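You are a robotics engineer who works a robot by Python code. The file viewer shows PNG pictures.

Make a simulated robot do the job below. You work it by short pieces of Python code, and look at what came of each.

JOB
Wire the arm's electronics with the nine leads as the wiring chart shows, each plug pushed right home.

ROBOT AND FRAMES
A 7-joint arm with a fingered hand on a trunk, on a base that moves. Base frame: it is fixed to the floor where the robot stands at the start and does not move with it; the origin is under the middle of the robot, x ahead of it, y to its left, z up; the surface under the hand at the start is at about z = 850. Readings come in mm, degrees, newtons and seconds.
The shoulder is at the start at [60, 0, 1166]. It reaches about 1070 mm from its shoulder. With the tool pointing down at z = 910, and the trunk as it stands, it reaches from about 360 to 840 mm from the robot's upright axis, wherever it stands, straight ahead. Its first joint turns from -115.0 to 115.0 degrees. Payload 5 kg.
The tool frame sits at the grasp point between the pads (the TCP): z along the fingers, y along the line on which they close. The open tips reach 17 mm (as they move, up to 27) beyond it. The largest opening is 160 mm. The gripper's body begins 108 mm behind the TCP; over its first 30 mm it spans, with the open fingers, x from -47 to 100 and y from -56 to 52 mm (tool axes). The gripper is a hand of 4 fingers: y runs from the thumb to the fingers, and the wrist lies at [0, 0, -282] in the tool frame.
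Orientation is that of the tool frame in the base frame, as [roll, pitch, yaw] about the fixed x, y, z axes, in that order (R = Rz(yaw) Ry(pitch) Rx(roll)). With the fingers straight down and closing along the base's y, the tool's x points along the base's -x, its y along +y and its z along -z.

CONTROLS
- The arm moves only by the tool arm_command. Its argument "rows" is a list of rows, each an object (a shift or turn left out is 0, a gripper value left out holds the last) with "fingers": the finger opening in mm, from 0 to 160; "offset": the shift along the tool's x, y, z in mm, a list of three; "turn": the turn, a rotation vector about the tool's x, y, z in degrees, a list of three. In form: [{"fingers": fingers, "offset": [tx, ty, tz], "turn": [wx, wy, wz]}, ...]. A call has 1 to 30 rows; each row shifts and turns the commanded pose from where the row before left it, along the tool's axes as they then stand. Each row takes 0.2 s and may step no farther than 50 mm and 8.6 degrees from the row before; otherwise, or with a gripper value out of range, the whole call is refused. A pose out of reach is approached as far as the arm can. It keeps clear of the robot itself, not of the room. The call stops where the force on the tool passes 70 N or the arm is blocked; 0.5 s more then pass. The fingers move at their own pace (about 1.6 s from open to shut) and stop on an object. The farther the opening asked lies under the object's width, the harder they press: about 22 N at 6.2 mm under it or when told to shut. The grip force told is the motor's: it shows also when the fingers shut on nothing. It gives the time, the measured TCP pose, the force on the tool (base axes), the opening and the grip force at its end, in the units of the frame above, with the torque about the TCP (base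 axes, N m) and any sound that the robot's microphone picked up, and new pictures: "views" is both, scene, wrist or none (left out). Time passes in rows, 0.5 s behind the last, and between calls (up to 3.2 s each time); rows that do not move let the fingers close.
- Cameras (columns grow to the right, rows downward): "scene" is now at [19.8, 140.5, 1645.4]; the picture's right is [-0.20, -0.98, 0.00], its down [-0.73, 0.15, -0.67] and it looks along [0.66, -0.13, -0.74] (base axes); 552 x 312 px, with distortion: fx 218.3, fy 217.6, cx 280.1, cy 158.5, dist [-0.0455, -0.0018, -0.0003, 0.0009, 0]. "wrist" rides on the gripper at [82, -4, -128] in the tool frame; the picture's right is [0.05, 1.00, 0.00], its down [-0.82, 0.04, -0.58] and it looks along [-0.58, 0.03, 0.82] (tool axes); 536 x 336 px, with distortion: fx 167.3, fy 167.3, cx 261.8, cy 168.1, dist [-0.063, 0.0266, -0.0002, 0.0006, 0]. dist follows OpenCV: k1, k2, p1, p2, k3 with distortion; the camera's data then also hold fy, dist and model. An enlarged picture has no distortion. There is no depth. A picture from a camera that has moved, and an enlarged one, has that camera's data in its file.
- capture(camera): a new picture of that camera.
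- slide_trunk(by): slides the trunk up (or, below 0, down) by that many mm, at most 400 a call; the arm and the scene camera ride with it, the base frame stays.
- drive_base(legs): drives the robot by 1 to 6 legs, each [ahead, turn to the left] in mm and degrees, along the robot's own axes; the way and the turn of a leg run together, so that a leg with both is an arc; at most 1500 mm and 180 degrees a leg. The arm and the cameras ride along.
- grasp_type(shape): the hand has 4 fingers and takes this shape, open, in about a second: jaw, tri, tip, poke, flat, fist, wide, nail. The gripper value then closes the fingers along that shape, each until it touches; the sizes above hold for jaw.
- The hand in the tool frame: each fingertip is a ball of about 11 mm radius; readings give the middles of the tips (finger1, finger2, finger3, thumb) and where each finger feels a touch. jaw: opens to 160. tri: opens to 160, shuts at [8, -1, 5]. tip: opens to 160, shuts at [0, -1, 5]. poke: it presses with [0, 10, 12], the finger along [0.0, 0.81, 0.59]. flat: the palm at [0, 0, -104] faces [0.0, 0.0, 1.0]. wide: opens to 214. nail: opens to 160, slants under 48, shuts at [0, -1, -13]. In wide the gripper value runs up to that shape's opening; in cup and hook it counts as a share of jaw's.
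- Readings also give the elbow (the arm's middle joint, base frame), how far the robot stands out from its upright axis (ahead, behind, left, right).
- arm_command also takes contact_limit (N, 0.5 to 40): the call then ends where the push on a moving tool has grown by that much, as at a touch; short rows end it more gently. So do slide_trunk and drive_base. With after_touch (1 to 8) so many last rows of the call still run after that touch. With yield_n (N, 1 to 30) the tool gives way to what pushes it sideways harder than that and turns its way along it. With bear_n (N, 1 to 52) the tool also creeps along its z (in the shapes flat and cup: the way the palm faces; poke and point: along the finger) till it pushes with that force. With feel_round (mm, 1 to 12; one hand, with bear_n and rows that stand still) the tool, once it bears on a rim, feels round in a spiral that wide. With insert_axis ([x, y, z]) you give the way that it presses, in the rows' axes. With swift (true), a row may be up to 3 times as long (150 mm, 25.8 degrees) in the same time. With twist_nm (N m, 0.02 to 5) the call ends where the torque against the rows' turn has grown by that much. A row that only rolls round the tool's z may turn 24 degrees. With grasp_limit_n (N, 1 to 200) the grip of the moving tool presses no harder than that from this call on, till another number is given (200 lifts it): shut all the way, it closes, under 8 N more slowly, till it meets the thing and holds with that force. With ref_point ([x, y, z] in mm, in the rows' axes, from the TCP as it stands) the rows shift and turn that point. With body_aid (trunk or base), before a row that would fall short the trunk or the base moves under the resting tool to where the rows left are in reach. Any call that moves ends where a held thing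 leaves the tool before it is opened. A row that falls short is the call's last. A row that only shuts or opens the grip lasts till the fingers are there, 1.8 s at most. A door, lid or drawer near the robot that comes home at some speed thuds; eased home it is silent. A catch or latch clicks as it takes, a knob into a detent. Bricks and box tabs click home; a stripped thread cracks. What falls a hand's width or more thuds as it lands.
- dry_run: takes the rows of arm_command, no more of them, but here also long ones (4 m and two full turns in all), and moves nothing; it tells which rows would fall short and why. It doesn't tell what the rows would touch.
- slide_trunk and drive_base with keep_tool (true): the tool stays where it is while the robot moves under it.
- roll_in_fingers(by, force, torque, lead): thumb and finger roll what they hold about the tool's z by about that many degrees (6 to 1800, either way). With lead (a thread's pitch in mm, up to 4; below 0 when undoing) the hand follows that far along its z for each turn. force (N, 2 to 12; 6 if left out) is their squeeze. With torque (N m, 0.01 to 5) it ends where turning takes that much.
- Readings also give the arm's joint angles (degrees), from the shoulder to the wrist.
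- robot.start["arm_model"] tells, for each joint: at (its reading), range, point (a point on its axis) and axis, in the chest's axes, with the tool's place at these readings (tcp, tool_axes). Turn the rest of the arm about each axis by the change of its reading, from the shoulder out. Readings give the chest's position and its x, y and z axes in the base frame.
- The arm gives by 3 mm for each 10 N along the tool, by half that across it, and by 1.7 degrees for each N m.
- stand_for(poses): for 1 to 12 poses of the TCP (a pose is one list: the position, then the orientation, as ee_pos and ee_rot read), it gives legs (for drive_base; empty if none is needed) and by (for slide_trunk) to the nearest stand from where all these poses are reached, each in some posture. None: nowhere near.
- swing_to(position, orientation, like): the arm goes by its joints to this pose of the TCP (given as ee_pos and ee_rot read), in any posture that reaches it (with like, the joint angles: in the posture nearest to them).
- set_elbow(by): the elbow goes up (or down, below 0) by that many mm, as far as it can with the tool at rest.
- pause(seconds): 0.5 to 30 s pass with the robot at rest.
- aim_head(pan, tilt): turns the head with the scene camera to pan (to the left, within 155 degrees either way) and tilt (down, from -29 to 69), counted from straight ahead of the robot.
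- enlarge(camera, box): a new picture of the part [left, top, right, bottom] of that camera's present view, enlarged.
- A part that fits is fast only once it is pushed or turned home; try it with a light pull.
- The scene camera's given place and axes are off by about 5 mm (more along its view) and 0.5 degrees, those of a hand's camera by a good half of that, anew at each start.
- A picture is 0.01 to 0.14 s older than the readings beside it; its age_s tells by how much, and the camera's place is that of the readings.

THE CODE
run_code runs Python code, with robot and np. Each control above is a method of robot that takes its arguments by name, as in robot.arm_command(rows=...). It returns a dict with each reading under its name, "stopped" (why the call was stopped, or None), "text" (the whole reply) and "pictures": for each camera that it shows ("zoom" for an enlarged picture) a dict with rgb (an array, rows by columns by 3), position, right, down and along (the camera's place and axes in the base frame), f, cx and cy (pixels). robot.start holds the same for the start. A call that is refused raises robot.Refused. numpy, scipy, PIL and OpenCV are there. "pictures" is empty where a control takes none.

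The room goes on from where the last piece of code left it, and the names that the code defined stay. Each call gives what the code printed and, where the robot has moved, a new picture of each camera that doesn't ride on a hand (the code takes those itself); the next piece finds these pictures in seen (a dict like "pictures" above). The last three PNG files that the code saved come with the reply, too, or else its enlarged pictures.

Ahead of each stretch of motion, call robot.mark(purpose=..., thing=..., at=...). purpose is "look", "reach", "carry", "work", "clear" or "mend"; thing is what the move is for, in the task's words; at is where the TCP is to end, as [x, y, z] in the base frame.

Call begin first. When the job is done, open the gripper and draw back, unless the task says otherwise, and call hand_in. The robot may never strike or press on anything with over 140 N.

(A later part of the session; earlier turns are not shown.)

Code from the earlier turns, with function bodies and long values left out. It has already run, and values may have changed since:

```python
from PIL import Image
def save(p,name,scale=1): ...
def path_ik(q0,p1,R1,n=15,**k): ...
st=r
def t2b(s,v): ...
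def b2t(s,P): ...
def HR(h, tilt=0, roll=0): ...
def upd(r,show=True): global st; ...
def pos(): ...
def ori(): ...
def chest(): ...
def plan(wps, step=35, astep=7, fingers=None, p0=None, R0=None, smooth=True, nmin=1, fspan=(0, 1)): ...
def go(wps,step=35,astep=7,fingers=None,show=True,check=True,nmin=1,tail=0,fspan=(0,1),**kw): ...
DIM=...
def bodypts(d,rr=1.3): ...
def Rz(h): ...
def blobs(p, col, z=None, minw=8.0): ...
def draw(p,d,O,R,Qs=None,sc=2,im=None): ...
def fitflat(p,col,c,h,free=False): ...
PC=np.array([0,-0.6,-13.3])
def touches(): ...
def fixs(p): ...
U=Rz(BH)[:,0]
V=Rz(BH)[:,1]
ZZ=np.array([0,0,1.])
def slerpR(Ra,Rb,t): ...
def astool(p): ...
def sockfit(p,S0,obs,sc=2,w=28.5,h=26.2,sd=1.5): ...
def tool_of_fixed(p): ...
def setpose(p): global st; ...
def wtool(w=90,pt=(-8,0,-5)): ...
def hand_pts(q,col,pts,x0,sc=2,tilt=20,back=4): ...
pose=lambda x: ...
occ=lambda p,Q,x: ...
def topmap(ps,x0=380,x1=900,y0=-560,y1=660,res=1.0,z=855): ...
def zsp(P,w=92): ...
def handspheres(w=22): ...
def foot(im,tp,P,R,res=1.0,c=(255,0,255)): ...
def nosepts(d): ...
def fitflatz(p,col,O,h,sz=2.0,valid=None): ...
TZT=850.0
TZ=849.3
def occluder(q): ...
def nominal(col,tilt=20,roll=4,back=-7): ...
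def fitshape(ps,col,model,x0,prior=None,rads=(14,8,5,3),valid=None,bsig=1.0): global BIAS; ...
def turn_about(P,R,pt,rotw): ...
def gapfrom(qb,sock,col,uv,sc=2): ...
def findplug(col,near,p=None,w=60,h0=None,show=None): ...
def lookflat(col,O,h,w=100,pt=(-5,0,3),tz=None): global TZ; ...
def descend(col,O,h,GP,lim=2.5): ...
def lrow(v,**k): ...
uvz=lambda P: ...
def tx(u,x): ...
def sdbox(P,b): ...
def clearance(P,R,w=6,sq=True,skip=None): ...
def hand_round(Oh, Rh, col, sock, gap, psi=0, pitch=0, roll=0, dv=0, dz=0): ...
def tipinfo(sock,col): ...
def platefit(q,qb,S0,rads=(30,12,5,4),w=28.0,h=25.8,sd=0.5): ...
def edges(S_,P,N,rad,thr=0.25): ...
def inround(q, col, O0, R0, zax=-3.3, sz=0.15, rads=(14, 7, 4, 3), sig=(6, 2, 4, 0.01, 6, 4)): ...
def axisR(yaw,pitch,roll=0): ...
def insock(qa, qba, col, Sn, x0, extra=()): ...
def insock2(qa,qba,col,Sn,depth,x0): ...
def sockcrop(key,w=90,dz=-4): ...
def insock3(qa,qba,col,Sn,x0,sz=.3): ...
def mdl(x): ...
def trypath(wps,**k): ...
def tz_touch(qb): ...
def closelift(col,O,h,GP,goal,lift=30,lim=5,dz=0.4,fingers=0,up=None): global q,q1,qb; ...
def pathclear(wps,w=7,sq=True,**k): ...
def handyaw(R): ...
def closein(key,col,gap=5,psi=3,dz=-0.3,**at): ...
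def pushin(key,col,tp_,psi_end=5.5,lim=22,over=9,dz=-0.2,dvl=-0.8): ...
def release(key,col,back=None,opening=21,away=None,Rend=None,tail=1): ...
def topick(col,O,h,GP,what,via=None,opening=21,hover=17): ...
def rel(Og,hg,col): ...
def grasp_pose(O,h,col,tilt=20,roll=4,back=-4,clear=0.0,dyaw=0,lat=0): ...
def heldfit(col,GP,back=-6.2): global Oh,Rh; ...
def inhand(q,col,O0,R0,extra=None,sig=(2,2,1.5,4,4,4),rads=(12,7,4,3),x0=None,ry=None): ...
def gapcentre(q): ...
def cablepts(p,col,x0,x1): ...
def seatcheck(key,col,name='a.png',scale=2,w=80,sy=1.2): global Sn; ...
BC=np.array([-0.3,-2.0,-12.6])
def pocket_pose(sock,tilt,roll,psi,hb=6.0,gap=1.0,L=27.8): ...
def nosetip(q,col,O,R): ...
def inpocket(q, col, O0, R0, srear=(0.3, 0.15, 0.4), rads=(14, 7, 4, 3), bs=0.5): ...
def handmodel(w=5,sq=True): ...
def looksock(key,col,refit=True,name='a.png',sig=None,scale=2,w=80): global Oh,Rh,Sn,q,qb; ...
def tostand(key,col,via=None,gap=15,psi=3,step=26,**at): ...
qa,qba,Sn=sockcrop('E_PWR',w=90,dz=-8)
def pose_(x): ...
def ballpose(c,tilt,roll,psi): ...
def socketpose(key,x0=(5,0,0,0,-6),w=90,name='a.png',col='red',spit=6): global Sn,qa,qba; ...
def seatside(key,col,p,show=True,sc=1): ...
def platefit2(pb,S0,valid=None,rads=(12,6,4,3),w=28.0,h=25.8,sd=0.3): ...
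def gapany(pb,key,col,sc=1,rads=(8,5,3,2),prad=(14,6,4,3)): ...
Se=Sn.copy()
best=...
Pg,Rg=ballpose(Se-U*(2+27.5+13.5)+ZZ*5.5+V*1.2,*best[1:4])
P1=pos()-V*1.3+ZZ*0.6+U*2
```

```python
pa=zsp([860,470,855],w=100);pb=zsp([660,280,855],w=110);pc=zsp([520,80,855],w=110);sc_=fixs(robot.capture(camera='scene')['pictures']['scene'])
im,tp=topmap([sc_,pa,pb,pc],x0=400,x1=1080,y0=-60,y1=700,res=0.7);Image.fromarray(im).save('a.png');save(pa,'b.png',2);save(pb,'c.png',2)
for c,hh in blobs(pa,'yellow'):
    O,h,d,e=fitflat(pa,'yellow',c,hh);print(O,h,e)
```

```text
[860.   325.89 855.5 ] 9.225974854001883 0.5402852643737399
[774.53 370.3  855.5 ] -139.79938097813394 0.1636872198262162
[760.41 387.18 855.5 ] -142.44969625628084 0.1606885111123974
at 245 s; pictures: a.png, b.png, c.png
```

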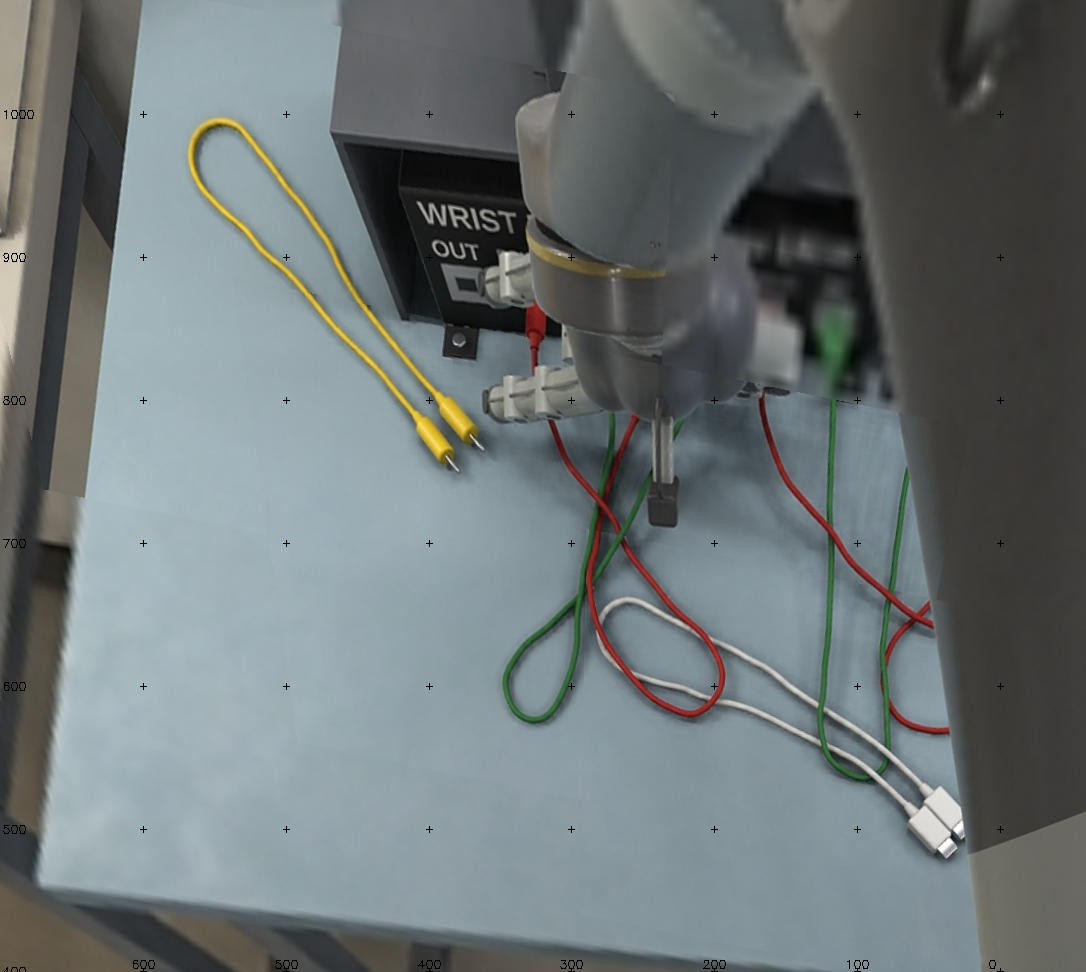

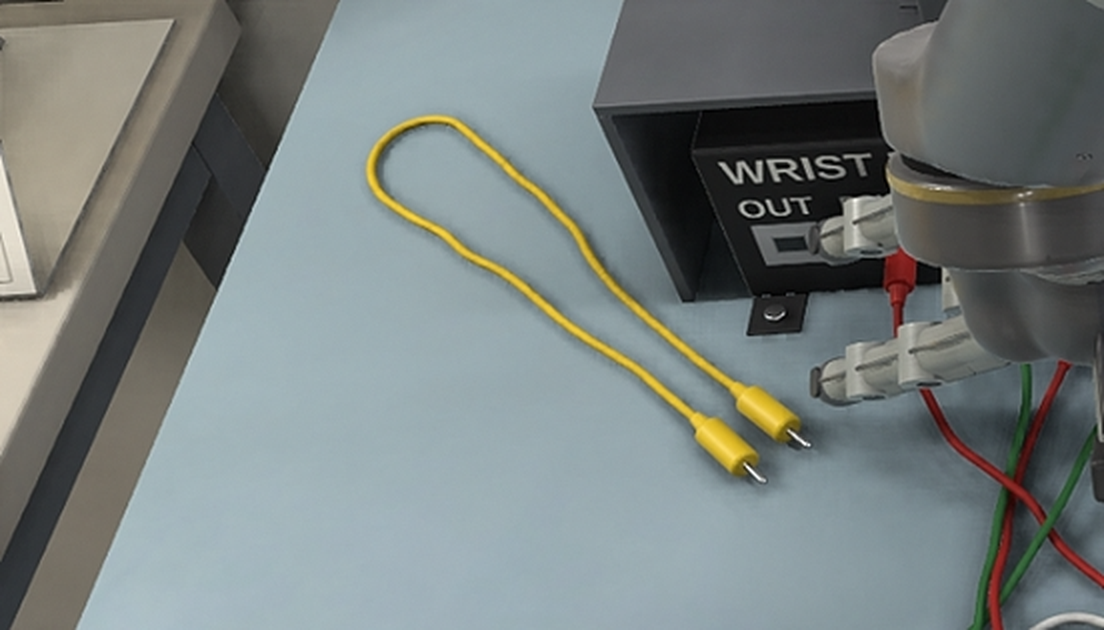

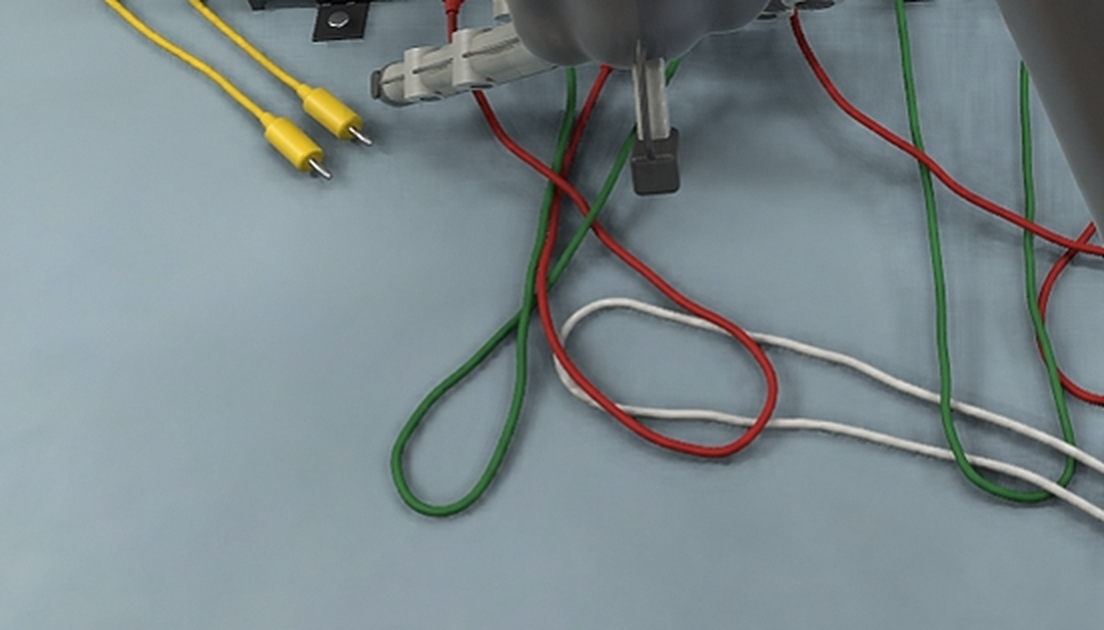

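```python
def nailpt(w): return np.array([8.0,-(12+0.625*w),-2.0])
def pinch_pose(pt,heading,tilt,roll,w=10,clear=0.):
    # ball centres' middle over the bench point pt, thumb nail 'clear' above the bench
    R=HR(heading,tilt,roll);c=PC+R.T@np.array([0,0,-8.]);p=np.array([pt[0],pt[1],0.])-R@c;p[2]=TZT-0.5+clear-(R@nailpt(w))[2];return p,R
YA=np.array([760.41,387.18,855.5])+[-3.0,-3.3,0];hA=-142.4
ax=Rz(hA)[:,0];pt=YA-ax*(27.8+8.5)
for hd in (22,30,37):
    P,R=pinch_pose(pt,hd,12,2.5);print(hd,P.round(1),clearance(P,R,w=10,sq=False))
P,R=pinch_pose(pt,33,12,2.5,clear=18);p0=pos()
wps=[(p0-U*12+ZZ*16,None),(p0-U*30+ZZ*40+V*30,slerpR(ori(),R,0.25)),(P+ZZ*25-V*25-U*5,R),(P+ZZ*10,R),(P,R)]
print(pathclear(wps,w=10,sq=False,step=30));q_=trypath(wps,step=30)
P2,R2=pinch_pose([640,470],88,12,2.5);q2,e=path_ik(q_,P2,R2,**chest());print(q2.round(),e)
qq=q2
for hd in (45,0,-45,-87):
    P3,R3=pinch_pose([640,470],hd,12,2.5,clear=25);qq,e=path_ik(qq,P3,R3,**chest());print(hd,qq.round(),round(e,2))
for P4,hd,tl in (([640,440,1150],-60,25),([620,380,1480],-30,50),([600,0,1480],-10,50),([600,-150,1200],-6,30),([730,-245,890],-4,14)):
    qq,e=path_ik(qq,np.array(P4,float),HR(hd,tl,2),**chest());print(P4,qq.round(),round(e,2))
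print([j['range'] for j in robot.start['arm_model']['joints']] if 'joints' in robot.start['arm_model'] else robot.start['arm_model'])
```

```text
22 [788.3 408.1 850. ] {'fin:tab': 2.4, 'thumb:tab': 0.7, 'F+:tab': 3.1}
30 [788.  408.4 850. ] {'fin:tab': 2.4, 'thumb:tab': 0.7, 'F+:tab': 3.1}
37 [787.7 408.6 850. ] {'fin:tab': 2.4, 'thumb:tab': 0.7, 'F+:tab': 3.1}
{}
rows 10 end q [-11.  63.  38.  71. -57.  55. -82.] err 0.0 min clear 99 every row is in reach
[ -10.   64.   50.   84.  -62.   55. -123.] 9.886384322700842e-05
45 [-16.  54.  41.  90. -59.  47. -72.] 0.0
0 [-29.  51.  28.  88. -57.  50. -25.] 0.0
-45 [-38.  54.  19.  78. -52.  63.  10.] 0.0
-87 [-42.  58.  13.  67. -45.  76.  37.] 0.0
[640, 440, 1150] [-49.  40.   8.  61. -63. 109.  -6.] 0.0
[620, 380, 1480] [-63.  22.  -3.  51. -94. 125. -54.] 0.0
[600, 0, 1480] [-21. -18.  -6. 107. -43.  69. -80.] 134.2
[600, -150, 1200] [   4.  -15.  -19.  126.   -4.   47. -125.] 0.0
[730, -245, 890] [  13.   40.  -19.  102.   28.   37. -152.] 0.0
{'at': [2.32, 2.23, 43.66, 97.36, -31.15, 97.22, -78.0], 'range': [[-112.0, 112.0], [-18.0, 155.0], [-147.0, 147.0], [2.0, 147.0], [-164.0, 164.0], [-164.0, 164.0], [-172.0, 172.0]], 'point': [[60.0, -0.1, -99.9], [60.0, -0.2, 0.1], [64.5, -0.4, 116.0], [104.7, 25.3, 385.5], [203.0, 111.0, 405.0], [400.5, 286.2, 363.3], [400.6, 286.2, 293.3]], 'axis': [[0.0, 0.0001, -1.0], [0.0405, 0.9992, 0.0001], [0.0389, -0.0017, 0.9992], [-0.66, 0.7508, 0.027], [0.7391, 0.6553, -0.1559], [-0.1798, 0.847, -0.5002], [0.0001, -0.0001, -1.0]], 'slides': [False, False, False, False, False, False, False], 'tcp': [400.6, 286.2, 81.6], 'tool_axes': [[-1.0, 0.0002, -0.0001], [0.0002, 1.0, -0.0001], [0.0001, -0.0001, -1.0]]}
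at 245 s; pictures: scene
```

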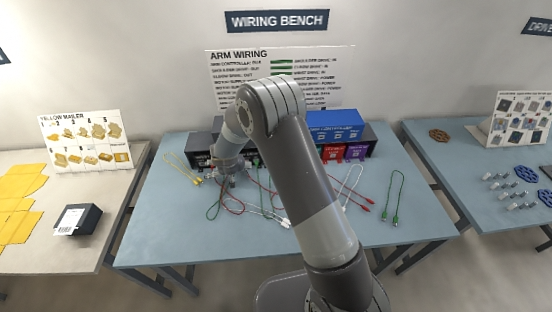

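```python
P,R=pinch_pose(pt,35,12,2.5,clear=18);p0=pos()
wps=[(p0-U*12+ZZ*16,None),(p0-U*30+ZZ*40+V*30,slerpR(ori(),R,0.25)),(P+ZZ*25-V*25-U*5,R),(P+ZZ*10,R),(P,R)]
robot.mark(purpose='reach',thing='yellow plug, to move it clear of the box',at=[float(v) for v in P-ZZ*18])
r=go(wps,step=30,tail=3)
O,h,im=lookflat('yellow',YA,hA,w=130,pt=(10,0,12));Image.fromarray(im).resize((1072,672)).save('a.png')
```

```text
| t=247.3 ee_pos=[787.1, 409.5, 868.7] ee_rot=[177.3, 12.0, -145.7] contact_force=[-0.1, -0.1, -0.1] moment=[0.01, 0.03, 0.04] gripper_width=8.9 finger_force=0.0 fingertips=[[30.5, 125.0, -14.7], [-0.4, 15.6, -12.3], [-29.8, 125.5, -15.1], [0.1, -17.0, -14.5]] joint angles=[-11.1, 62.8, 38.5, 70.7, -56.7, 55.4, -83.9]
    {'mean force': [0.14, 0.18, -0.55], "joints allow a turn about the tool's z of": [320.0, -90.0]}
plug [759.13 383.23 855.5 ] -143.6 e 0.44 bias 1.3 back,lat,nailh [-7.2 -3.1 17.3]
at 247 s; pictures: scene, a.png
```

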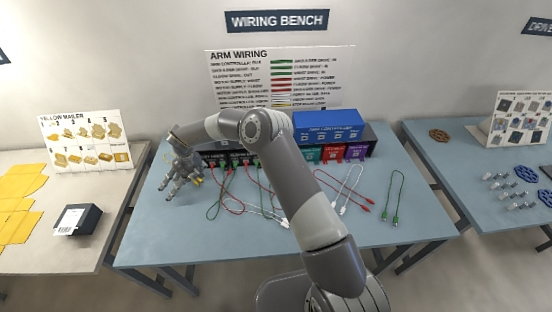

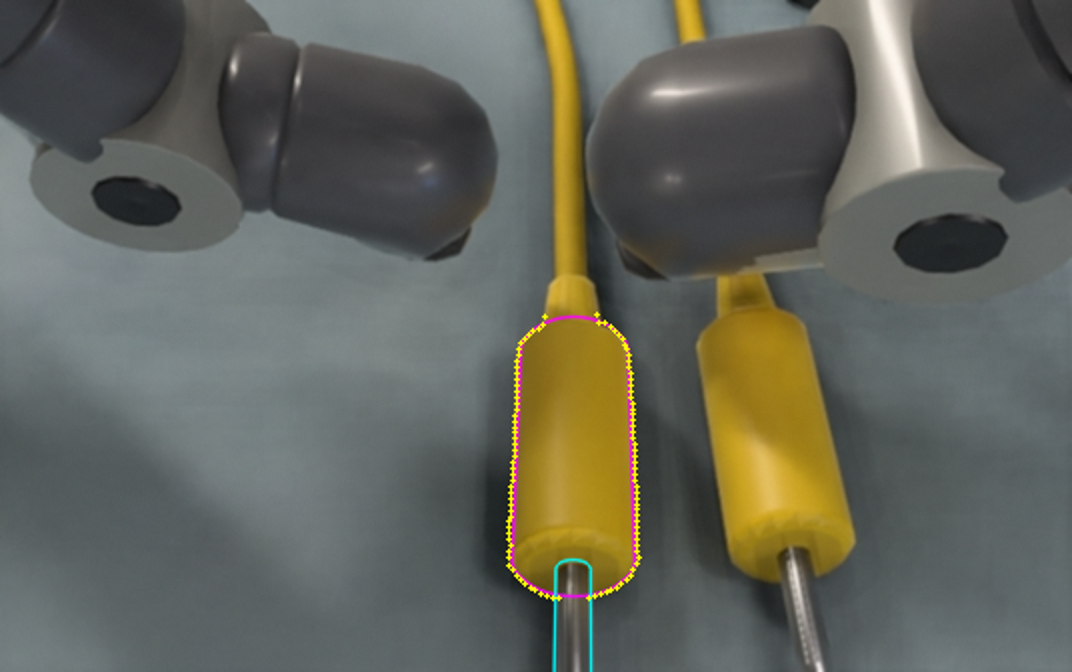

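```python
qy,qyb=wtool(w=130,pt=tuple(b2t(st,O+Rz(h)[:,0]*(-4))))
B=lambda L,W:bodypts(dict(DIM['yellow'],L=L,W=W,H=W))
x,Qs,e=fitshape([qyb],'yellow',lambda x:B(x[3],x[4])@Rz(x[2]).T+[x[0],x[1],TZ+x[4]/2],[O[0],O[1],h,27.8,12.4],rads=(10,6,4,3),valid=occluder(qy),bsig=0.3);print(x.round(2),e,BIAS)
Oy=np.array([x[0],x[1],TZ+x[4]/2]);d=dict(DIM['yellow'],L=x[3],W=x[4],H=x[4])
Image.fromarray(draw(qyb,d,Oy,Rz(x[2]),sc=2)).save('a.png');save(qyb,'b.png',2)
```

```text
[ 759.03  383.05 -143.5    27.23   12.98] 0.2868139248650464 -0.010513788210576457
at 247 s; pictures: a.png, b.png
```

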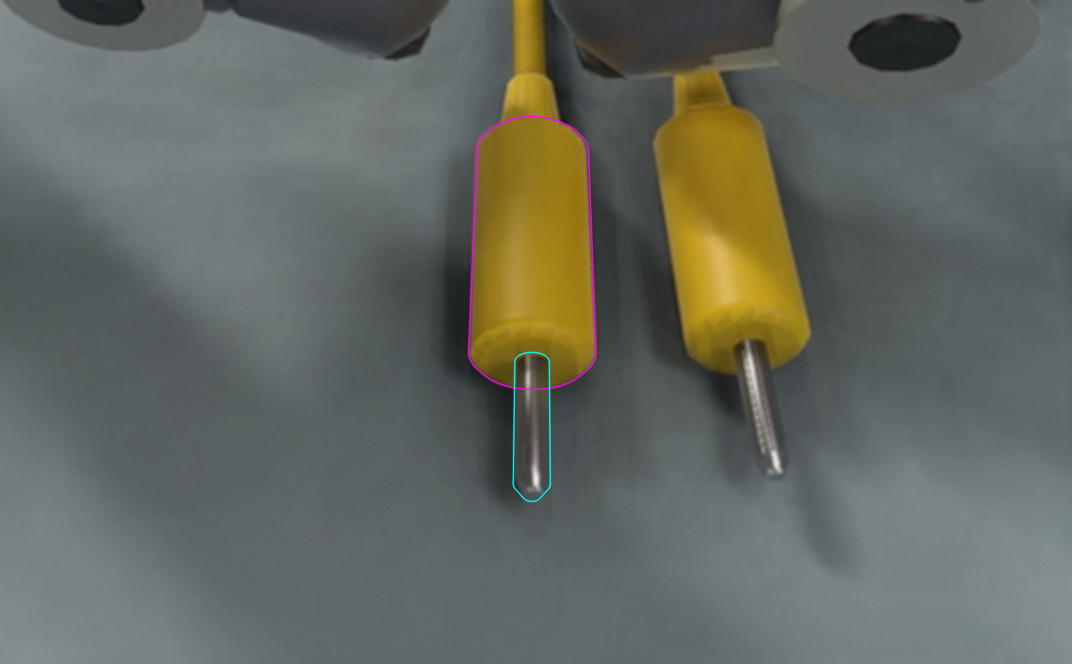

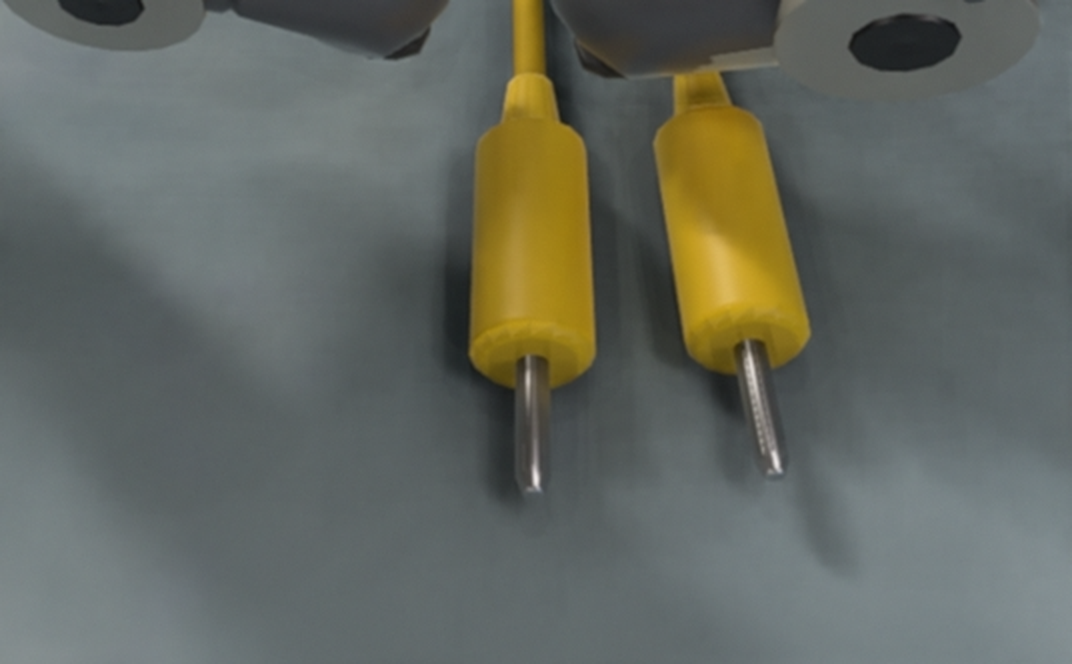

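```python
DIM['yellow'].update(L=27.4,W=12.8,H=12.8,n=13.5,nw=3.5,nh=3.5,taper=1.5,cham=0.8)
O=np.array([759.03,383.05,855.7]);h=-143.5;ax=Rz(h)[:,0];pt=O-ax*(27.3+9.0)
def godown(G,RG,lim=2.5,hi=11):
    go([(G+[0,0,hi],RG),(G+[0,0,3.5],RG)],step=6,check=False,show=False)
    rows,_=plan([(G+[0,0,-2.5],RG)],step=1.2,p0=G+[0,0,3.5],R0=RG,smooth=False)
    r=upd(robot.arm_command(rows=rows,contact_limit=lim));print([None if t is None else t.round(1) for t in touches()]);return r
G,RG=pinch_pose(pt,36,12,2.5,w=9)
godown(G,RG)
O,h,im=lookflat('yellow',O,h,w=120,pt=(10,0,0),tz=tz_touch);Image.fromarray(im).resize((1072,672)).save('a.png')
```

```text
| t=249.6 ee_pos=[789.2, 407.6, 858.3] ee_rot=[177.7, 12.1, -144.5] contact_force=[1.0, 0.4, 3.8] moment=[-0.06, 0.0, 0.01] gripper_width=9.4 finger_force=0.0 fingertips=[[30.5, 125.0, -14.7], [-0.4, 15.6, -12.3], [-29.8, 125.5, -15.1], [0.2, -17.5, -12.6]] joint angles=[-11.2, 63.7, 38.1, 70.4, -57.0, 54.6, -84.8]
    {'stopped': "stopped in row 3: the force on the tool changed by as much as was asked; the commanded pose now lies on the row's line, as far along as the tool got", 'touch': [None, None, None, [7.7, -23.6, -5.2]], "joints allow a turn about the tool's z of": [320.0, -90.0], 'stopped in row 3': "the force on the tool changed by as much as was asked; the commanded pose now lies on the row's line, as far along as the tool got"}
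[None, None, None, array([796.2, 383.3, 860.8])]
plug [760.62 384.92 855.7 ] -143.0 e 0.26 bias 1.1 back,lat,nailh [-7.9 -0.   8.8]
at 250 s; pictures: scene, a.png
```

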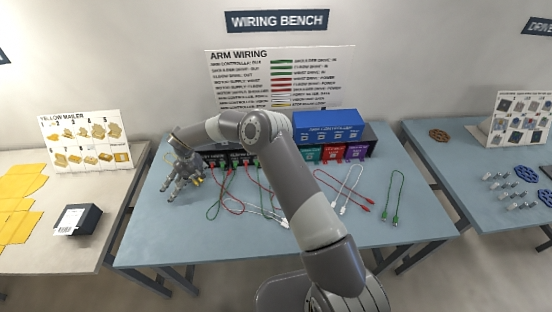

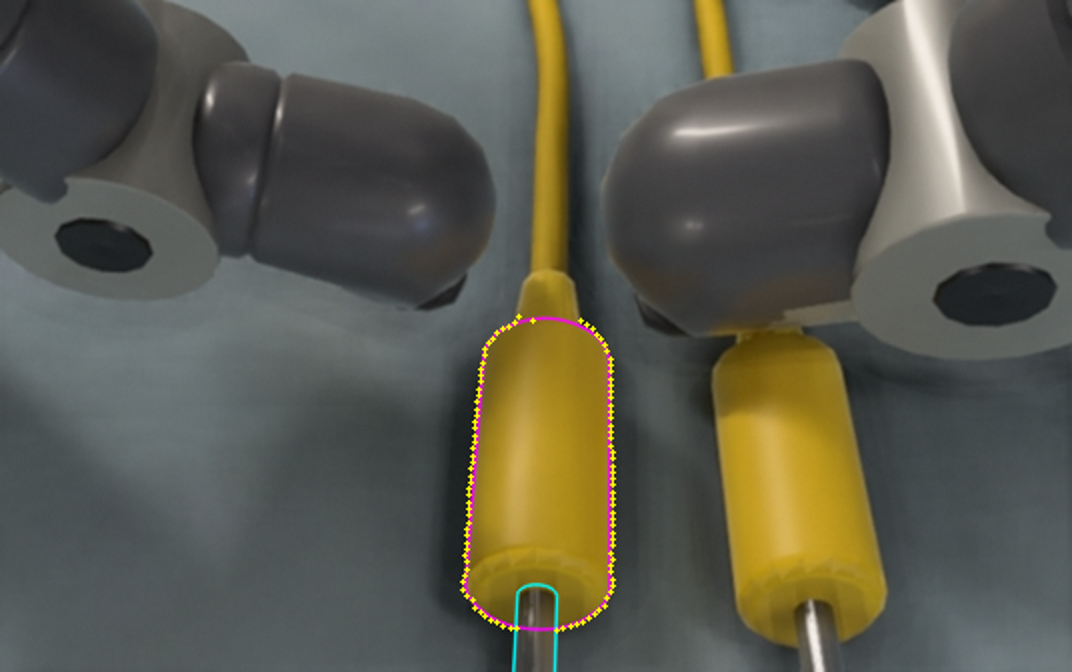

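```python
ax=Rz(h)[:,0];pt=O-ax*(27.3+13.8);G,RG=pinch_pose(pt,36,12,2.5,w=9)
robot.mark(purpose='mend',thing='yellow plug: thumb past the neighbouring plug',at=[float(v) for v in G])
p0=pos();rows,_=plan([(np.r_[G[:2],p0[2]-0.5],RG),(G+[0,0,-2.0],RG)],step=1.8,smooth=False)
r=upd(robot.arm_command(rows=rows,contact_limit=6));print([None if t is None else t.round(1) for t in touches()])
O,h,im=lookflat('yellow',O,h,w=120,pt=(10,0,0),tz=tz_touch);Image.fromarray(im).resize((1072,672)).save('a.png')
```

```text
| t=251.9 ee_pos=[795.0, 411.2, 853.8] ee_rot=[176.8, 11.8, -144.4] contact_force=[0.9, 1.2, 4.3] moment=[-0.08, -0.04, 0.01] gripper_width=9.8 finger_force=0.0 fingertips=[[30.5, 125.0, -14.7], [-0.4, 15.6, -12.3], [-29.8, 125.5, -15.1], [0.2, -16.6, -13.2]] joint angles=[-11.4, 65.1, 38.4, 68.2, -56.4, 55.5, -86.7]
    {'stopped': "stopped in row 9: the force on the tool changed by as much as was asked; the commanded pose now lies on the row's line, as far along as the tool got", 'touch': [None, None, None, [7.3, -23.3, -5.3]], "joints allow a turn about the tool's z of": [320.0, -90.0], 'stopped in row 9': "the force on the tool changed by as much as was asked; the commanded pose now lies on the row's line, as far along as the tool got"}
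[None, None, None, array([802.2, 387.4, 856.2])]
plug [759.85 383.46 855.7 ] -142.8 e 0.24 bias 0.7 back,lat,nailh [-14.1   0.2   2.8]
at 252 s; pictures: scene, a.png
```

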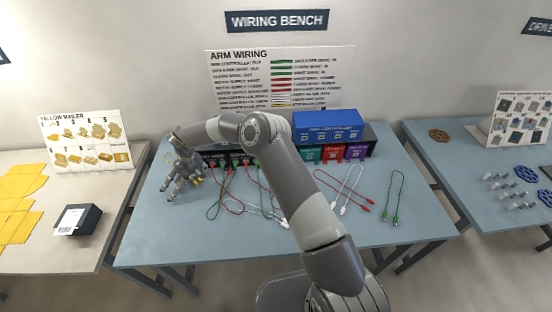

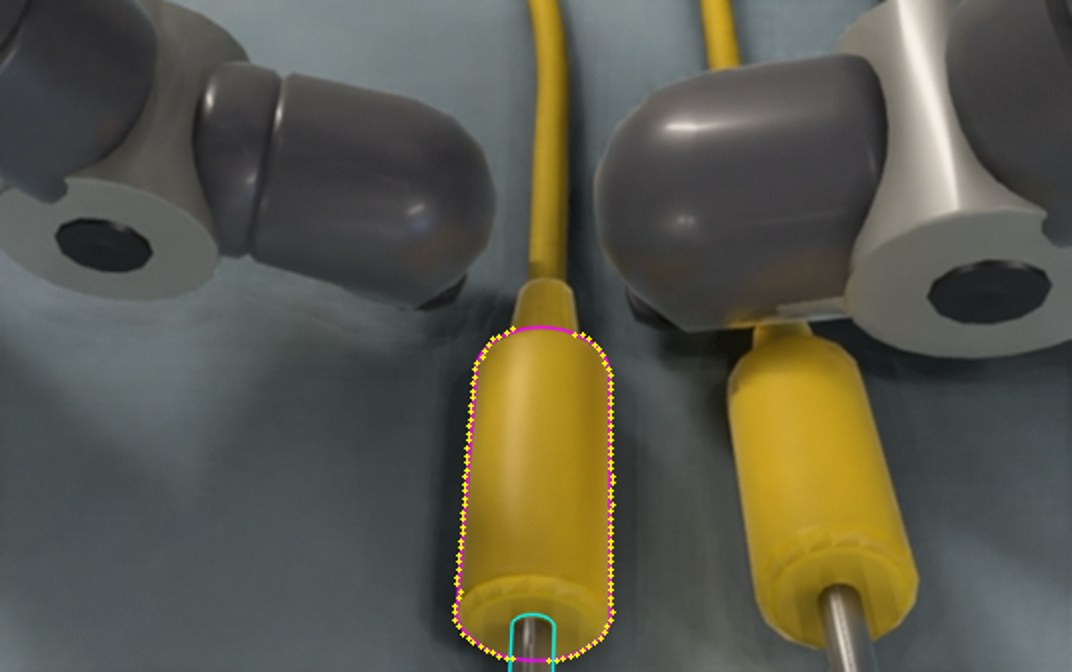

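```python
upd(robot.arm_command(rows=[lrow(ZZ*0.5),dict(fingers=0)],grasp_limit_n=5))
Pd,Rd=pinch_pose([645,470],88,12,2.5,w=2,clear=1.0)
robot.mark(purpose='carry',thing='yellow plug to free bench, to grip it the right way round',at=[float(v) for v in Pd])
r=go([(pos()+ZZ*22,None)],step=8,check=False,tail=1)
qy,qyb=wtool(w=140,pt=(20,0,0));save(qy,'a.png',2)
```

```text
| t=253.1 ee_pos=[793.5, 410.3, 854.6] ee_rot=[176.8, 11.8, -144.5] contact_force=[0.1, 0.3, 1.1] moment=[-0.05, 0.0, 0.01] gripper_width=0.2 finger_force=4.8 fingertips=[[30.5, 125.0, -14.7], [0.3, 9.1, -11.0], [-30.8, 124.3, -15.0], [-0.1, -11.8, -13.8]] joint angles=[-11.2, 65.1, 38.5, 68.4, -56.3, 55.5, -86.7]
    {'touch': [None, None, None, [3.5, -9.7, -7.0]], "joints allow a turn about the tool's z of": [320.0, -90.0]}
| t=254.6 ee_pos=[792.6, 411.0, 875.3] ee_rot=[176.8, 11.9, -144.5] contact_force=[-0.1, -0.2, 0.8] moment=[0.02, 0.03, -0.01] gripper_width=0.2 finger_force=2.9 fingertips=[[30.4, 111.4, -3.7], [0.2, 7.8, -12.0], [-30.9, 112.1, -5.5], [-0.1, -11.8, -13.8]] joint angles=[-10.9, 63.1, 39.0, 68.9, -55.7, 57.1, -87.5]
    {'touch': [None, [5.4, 0.4, -4.2], None, [4.6, -3.9, -5.8]], "joints allow a turn about the tool's z of": [320.0, -90.0]}
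at 255 s; pictures: scene, a.png
```

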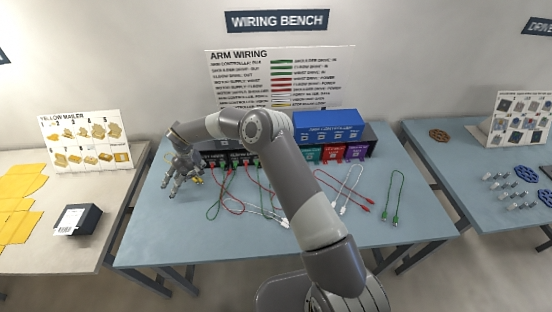

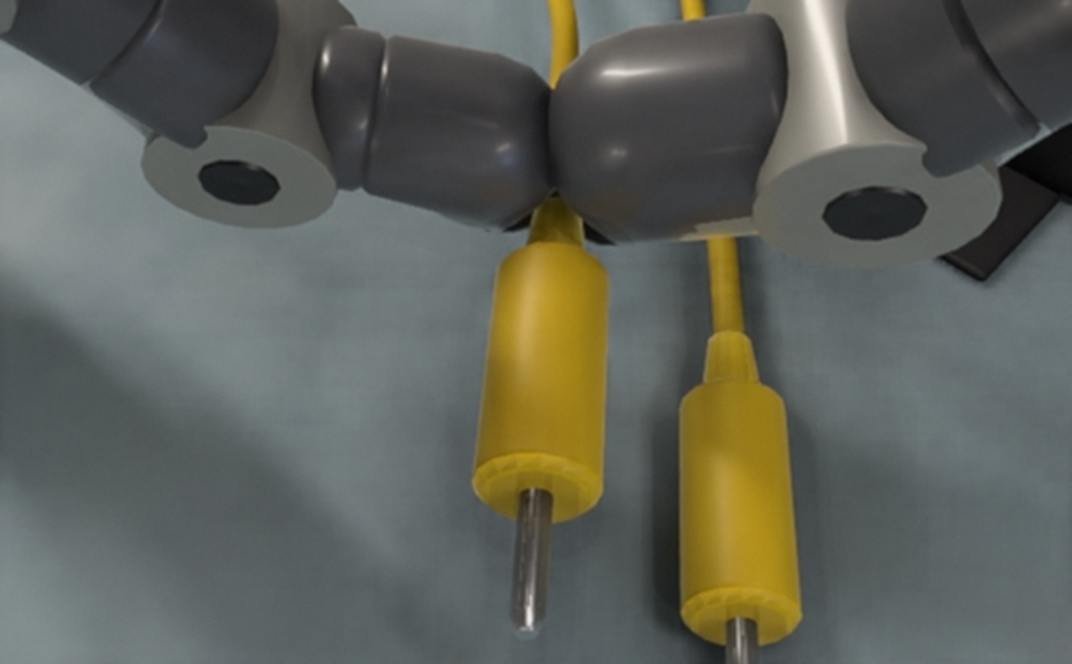

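```python
Pd,Rd=pinch_pose([650,465],85,12,2.5,w=2,clear=3.0)
p0=pos();wps=[(p0*0.5+Pd*0.5+ZZ*14+np.array([0,-12,0]),slerpR(ori(),Rd,0.5)),(Pd+ZZ*14,Rd),(Pd+ZZ*4,Rd),(Pd,Rd)]
r=go(wps,step=24,astep=8)
upd(robot.arm_command(rows=[dict(fingers=9.5)]))
c0=t2b(st,PC);O=np.r_[c0[:2]+Rz(-95)[:2,0]*(27.4+13),855.7]
O,h,im=lookflat('yellow',O,-95,w=150,pt=(20,0,0));Image.fromarray(im).resize((1072,672)).save('a.png')
```

```text
| t=256.9 ee_pos=[649.1, 467.1, 858.5] ee_rot=[175.9, 11.4, -95.7] contact_force=[6.2, -0.2, 10.0] moment=[-0.22, 1.12, 0.07] gripper_width=0.2 finger_force=5.1 fingertips=[[29.9, 101.8, 0.8], [-0.2, 8.5, -10.7], [-30.1, 99.4, 1.1], [-0.1, -11.8, -13.8]] joint angles=[-10.1, 63.5, 48.7, 81.7, -58.3, 57.1, -124.5]
    {'touch': [[32.5, 101.3, 8.9], [5.1, 0.4, -3.5], None, [4.7, -2.6, -4.0]], "joints allow a turn about the tool's z of": [360.0, -50.0]}
| t=258.8 ee_pos=[648.3, 467.8, 857.0] ee_rot=[175.5, 11.3, -95.7] contact_force=[-0.7, -0.3, -0.9] moment=[0.01, 0.0, 0.0] gripper_width=8.9 finger_force=0.2 fingertips=[[30.4, 124.2, -14.9], [0.1, 15.4, -11.9], [-29.8, 124.5, -15.2], [0.6, -17.7, -13.7]] joint angles=[-10.1, 63.7, 48.9, 81.2, -58.0, 57.7, -125.2]
    {'mean force': [-0.08, -0.14, 0.11], "joints allow a turn about the tool's z of": [360.0, -50.0]}
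plug [638.23 427.02 855.7 ] -114.2 e 0.28 bias 0.0 back,lat,nailh [-13.9  -3.5   6.2]
at 259 s; pictures: scene, a.png
```

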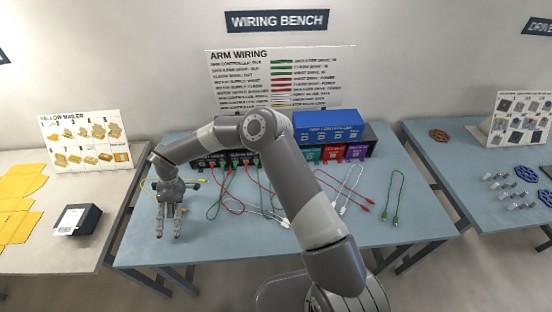

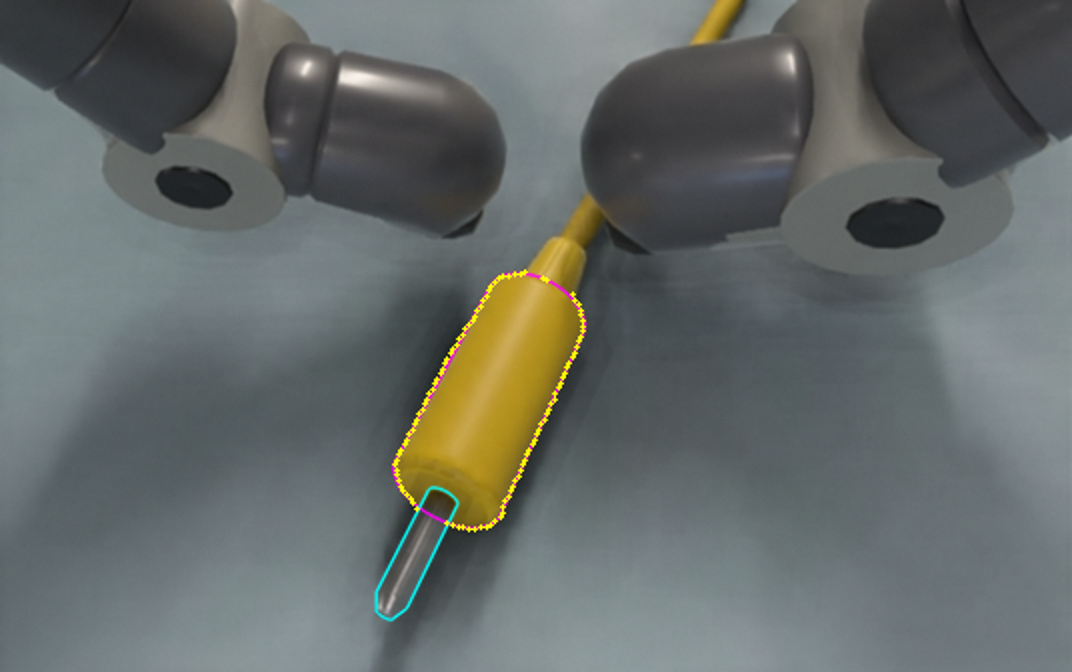

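```python
def spinrows(p0,R0,p1,R1,dyaw,lift=26,amax=20):
    # rise and level, roll about the tool's own (upright) z by dyaw, then lean into the end pose
    h0=np.degrees(np.arctan2(-R0[1,0],-R0[0,0]));h1=h0+dyaw
    a=np.sign(dyaw)*9;Ra=HR(h0+a,0,0);Rb=HR(h1-a,0,0)
    zt=max(p0[2]+lift,p1[2]+8);pa=np.r_[p0[:2],zt];pb=np.r_[p1[:2],zt]
    rows,poses=plan([(p0*0.3+pa*0.7,slerpR(R0,Ra,0.4)),(pa,Ra)],step=16,astep=8,p0=p0,R0=R0,smooth=False)
    tot=dyaw-2*a;n=max(int(np.ceil(abs(tot)/amax))+1,int(np.ceil(np.linalg.norm(pb-pa)/40))+1);w=np.ones(n);w[0]=w[-1]=0.55;s=np.cumsum(w)/w.sum();pp,hp=pa,h0+a
    for k in range(n):
        p=pa+(pb-pa)*s[k];hh=h0+a+tot*s[k]
        rows.append(dict(offset=[float(v) for v in HR(hp).T@(p-pp)],turn=[0.,0.,float(-(hh-hp))]));poses.append((p,HR(hh)));pp,hp=p,hh
    r2,q2=plan([(p1,R1)],step=10,astep=7,p0=pb,R0=Rb,smooth=False)
    return rows+r2,poses+q2
def pocket_pick_pose(O,h,col,tilt=14,roll=2,w=9.5,clear=0,extra=0.5,dyaw=0):
    t=np.radians(tilt);back=8.6*np.cos(t)+10.3*np.sin(t)+extra
    return pinch_pose(O-Rz(h)[:,0]*(DIM[col]['L']+back),h+dyaw,tilt,roll,w=w,clear=clear)
G,RG=pocket_pick_pose(O,-116,'yellow',clear=17)
rows,poses=spinrows(pos(),ori(),G,RG,-116-84.3)
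print(len(rows),robot.dry_run(rows=rows)['text'])
pa=zsp([760,420,855],w=80);save(pa,'b.png',2)
im,tp=topmap([pa],x0=600,x1=950,y0=280,y1=620,res=0.5);foot(im,tp,G,RG,res=0.5);Image.fromarray(im).save('a.png')
```

```text
17 every row is in reach
fingertips at the last pose, as now bent (base frame): [[778.0, 430.0, 878.0], [667.0, 452.0, 875.0], [752.0, 378.0, 892.0], [638.0, 467.0, 875.0]]
at 259 s; pictures: scene, b.png, a.png
```

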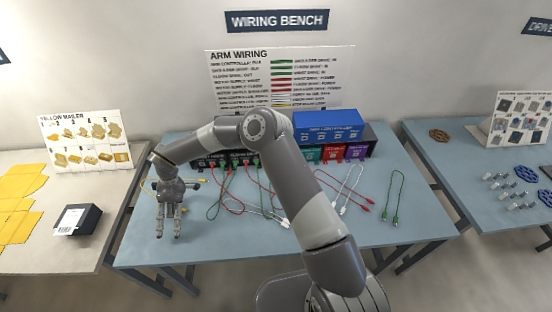

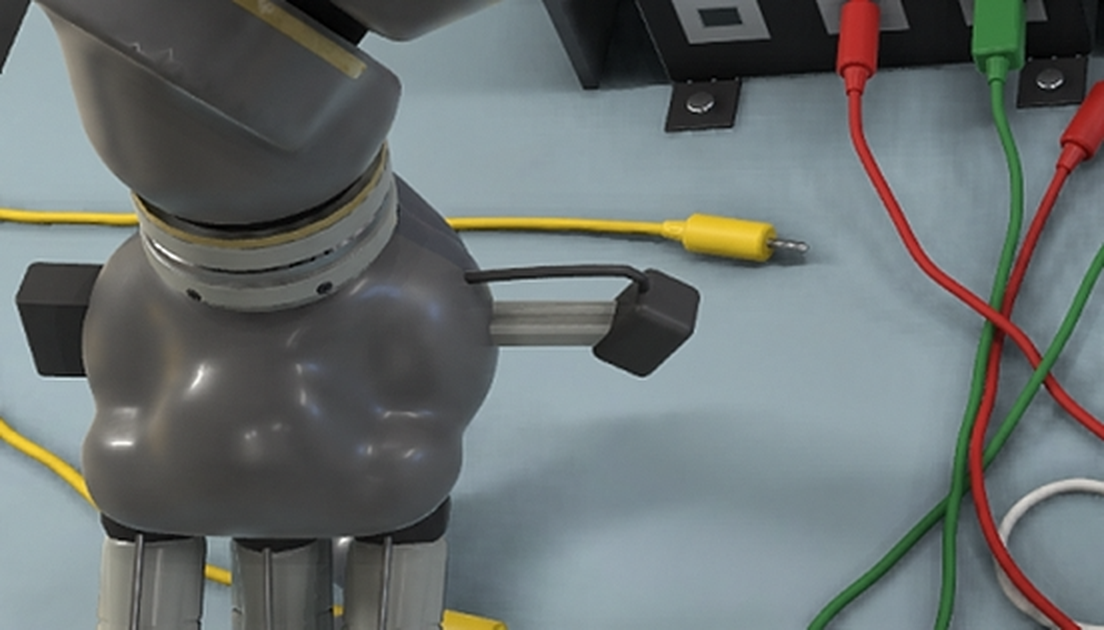

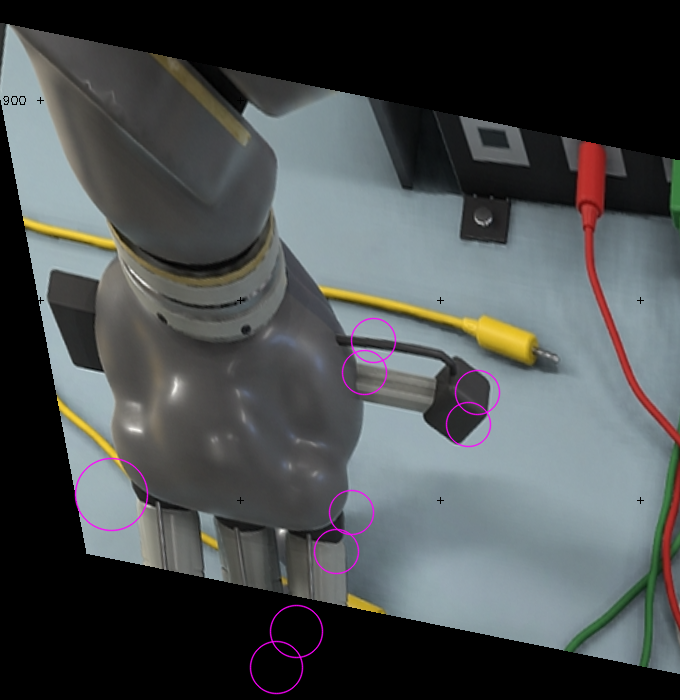

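```python
robot.mark(purpose='reach',thing='yellow plug for STOP RELAY LOOP',at=[float(v) for v in G-ZZ*17])
r=upd(robot.arm_command(rows=rows+[dict()]*3))
O,h,im=lookflat('yellow',O,-116,w=120,pt=(-10,0,5));Image.fromarray(im).resize((1072,672)).save('a.png')
sc_=fixs(robot.capture(camera='scene')['pictures']['scene']);save(zsp([760,500,855],w=130),'b.png',2)
```

```text
| t=262.9 ee_pos=[653.7, 456.1, 860.2] ee_rot=[176.1, 13.1, 62.8] contact_force=[-0.6, -0.1, 0.0] moment=[-0.02, -0.03, 0.01] gripper_width=9.0 finger_force=0.2 fingertips=[[30.4, 124.2, -14.9], [0.7, 16.4, -12.1], [-29.8, 124.5, -15.2], [0.6, -17.7, -13.7]] joint angles=[-43.7, 63.1, 5.7, 58.8, -37.2, 83.5, 55.4]
    {'mean force': [-0.41, -0.25, 0.27], "joints allow a turn about the tool's z of": [180.0, -230.0]}
plug [635.42 428.65 855.7 ] -114.3 e 0.11 bias -0.2 back,lat,nailh [-7.9  2.6 10.6]
at 263 s; pictures: scene, a.png, b.png
```

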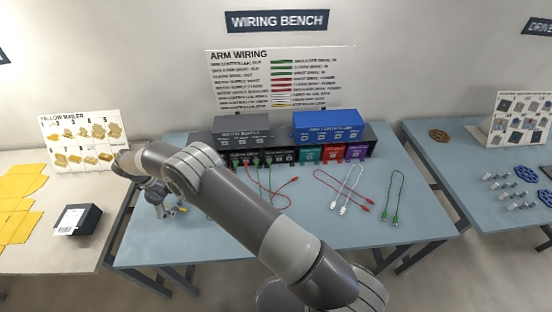

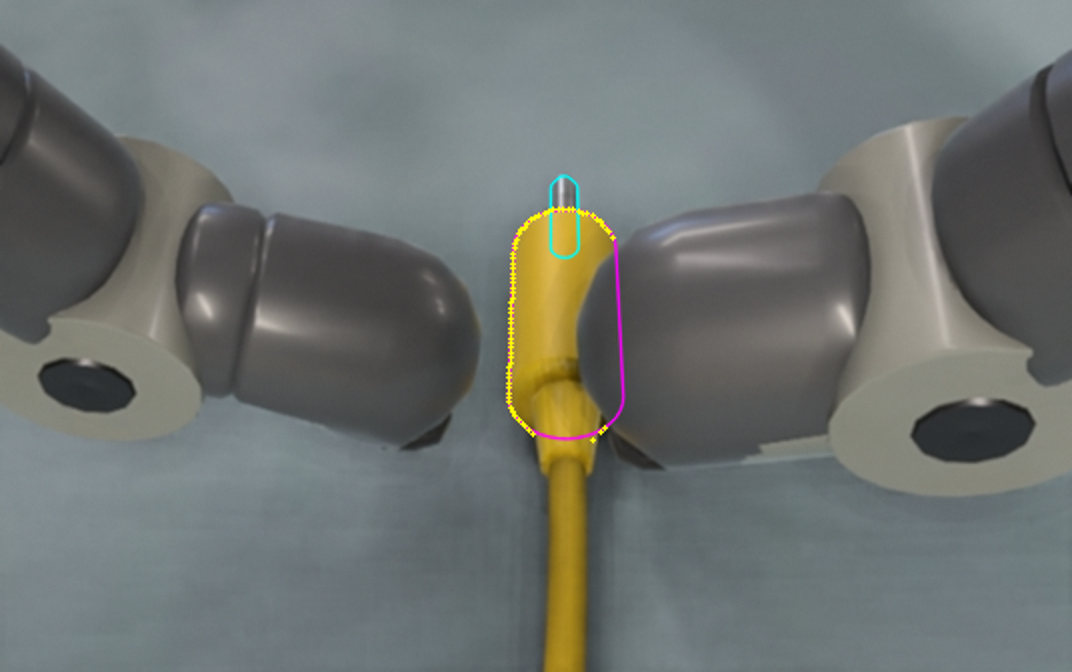

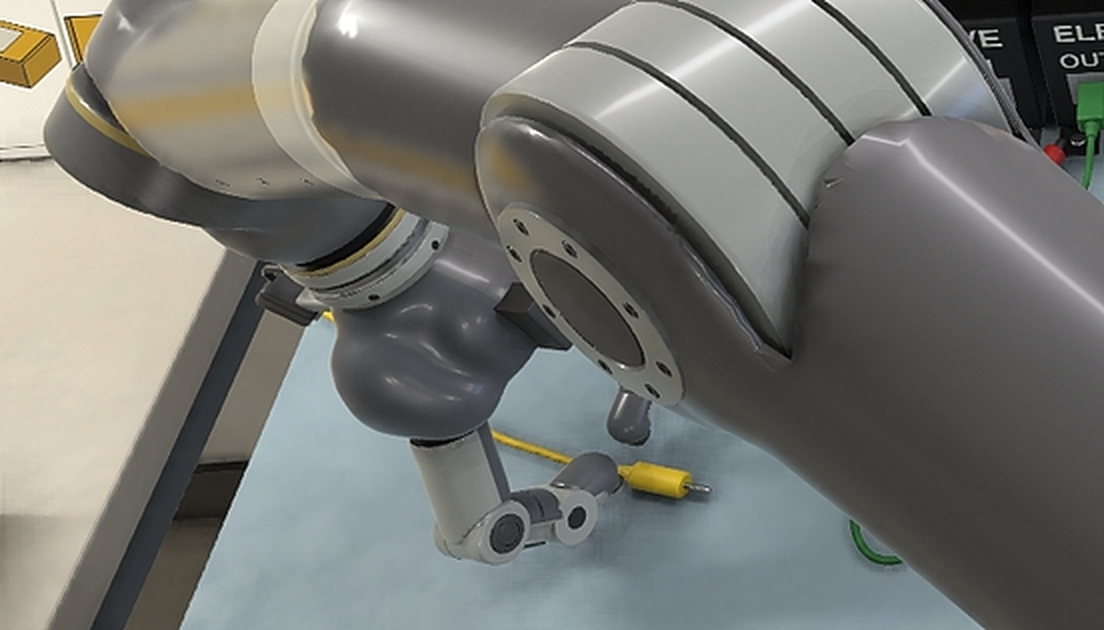

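```python
def pockrel(O,h,col):
    c=t2b(st,PC)-O;a=Rz(h);return np.round([c@a[:,0]+DIM[col]['L'],t2b(st,PC+ori().T@np.array([0,0,-8.]))@a[:,1]-O@a[:,1],c[2]],1)
G,RG=pocket_pick_pose(O,h,'yellow',tilt=14,roll=2,extra=0.8)
godown(G,RG,hi=9)
O,h,im=lookflat('yellow',O,h,w=100,pt=(-10,0,0),tz=tz_touch);Image.fromarray(im).resize((1072,672)).save('a.png');print(pockrel(O,h,'yellow'))
```

```text
| t=265.3 ee_pos=[652.2, 459.7, 849.2] ee_rot=[178.0, 14.0, 65.1] contact_force=[0.4, 0.0, 1.5] moment=[0.02, 0.01, -0.01] gripper_width=9.9 finger_force=0.1 fingertips=[[30.4, 124.2, -14.9], [-0.6, 14.5, -12.1], [-29.8, 124.5, -15.2], [0.6, -17.7, -13.7]] joint angles=[-43.5, 65.7, 6.2, 55.4, -37.5, 85.8, 51.6]
    {'stopped': "stopped in row 5: the force on the tool changed by as much as was asked; the commanded pose now lies on the row's line, as far along as the tool got", 'touch': [None, None, None, [8.6, -9.5, -2.2]], "joints allow a turn about the tool's z of": [180.0, -230.0], 'stopped in row 5': "the force on the tool changed by as much as was asked; the commanded pose now lies on the row's line, as far along as the tool got"}
[None, None, None, array([647.2, 471.7, 848.9])]
plug [636.18 429.45 855.68] -114.4 e 0.17 bias -0.2 back,lat,nailh [-10.4   1.   -0.3]
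[-10.4   1.    7.5]
at 265 s; pictures: scene, a.png
```

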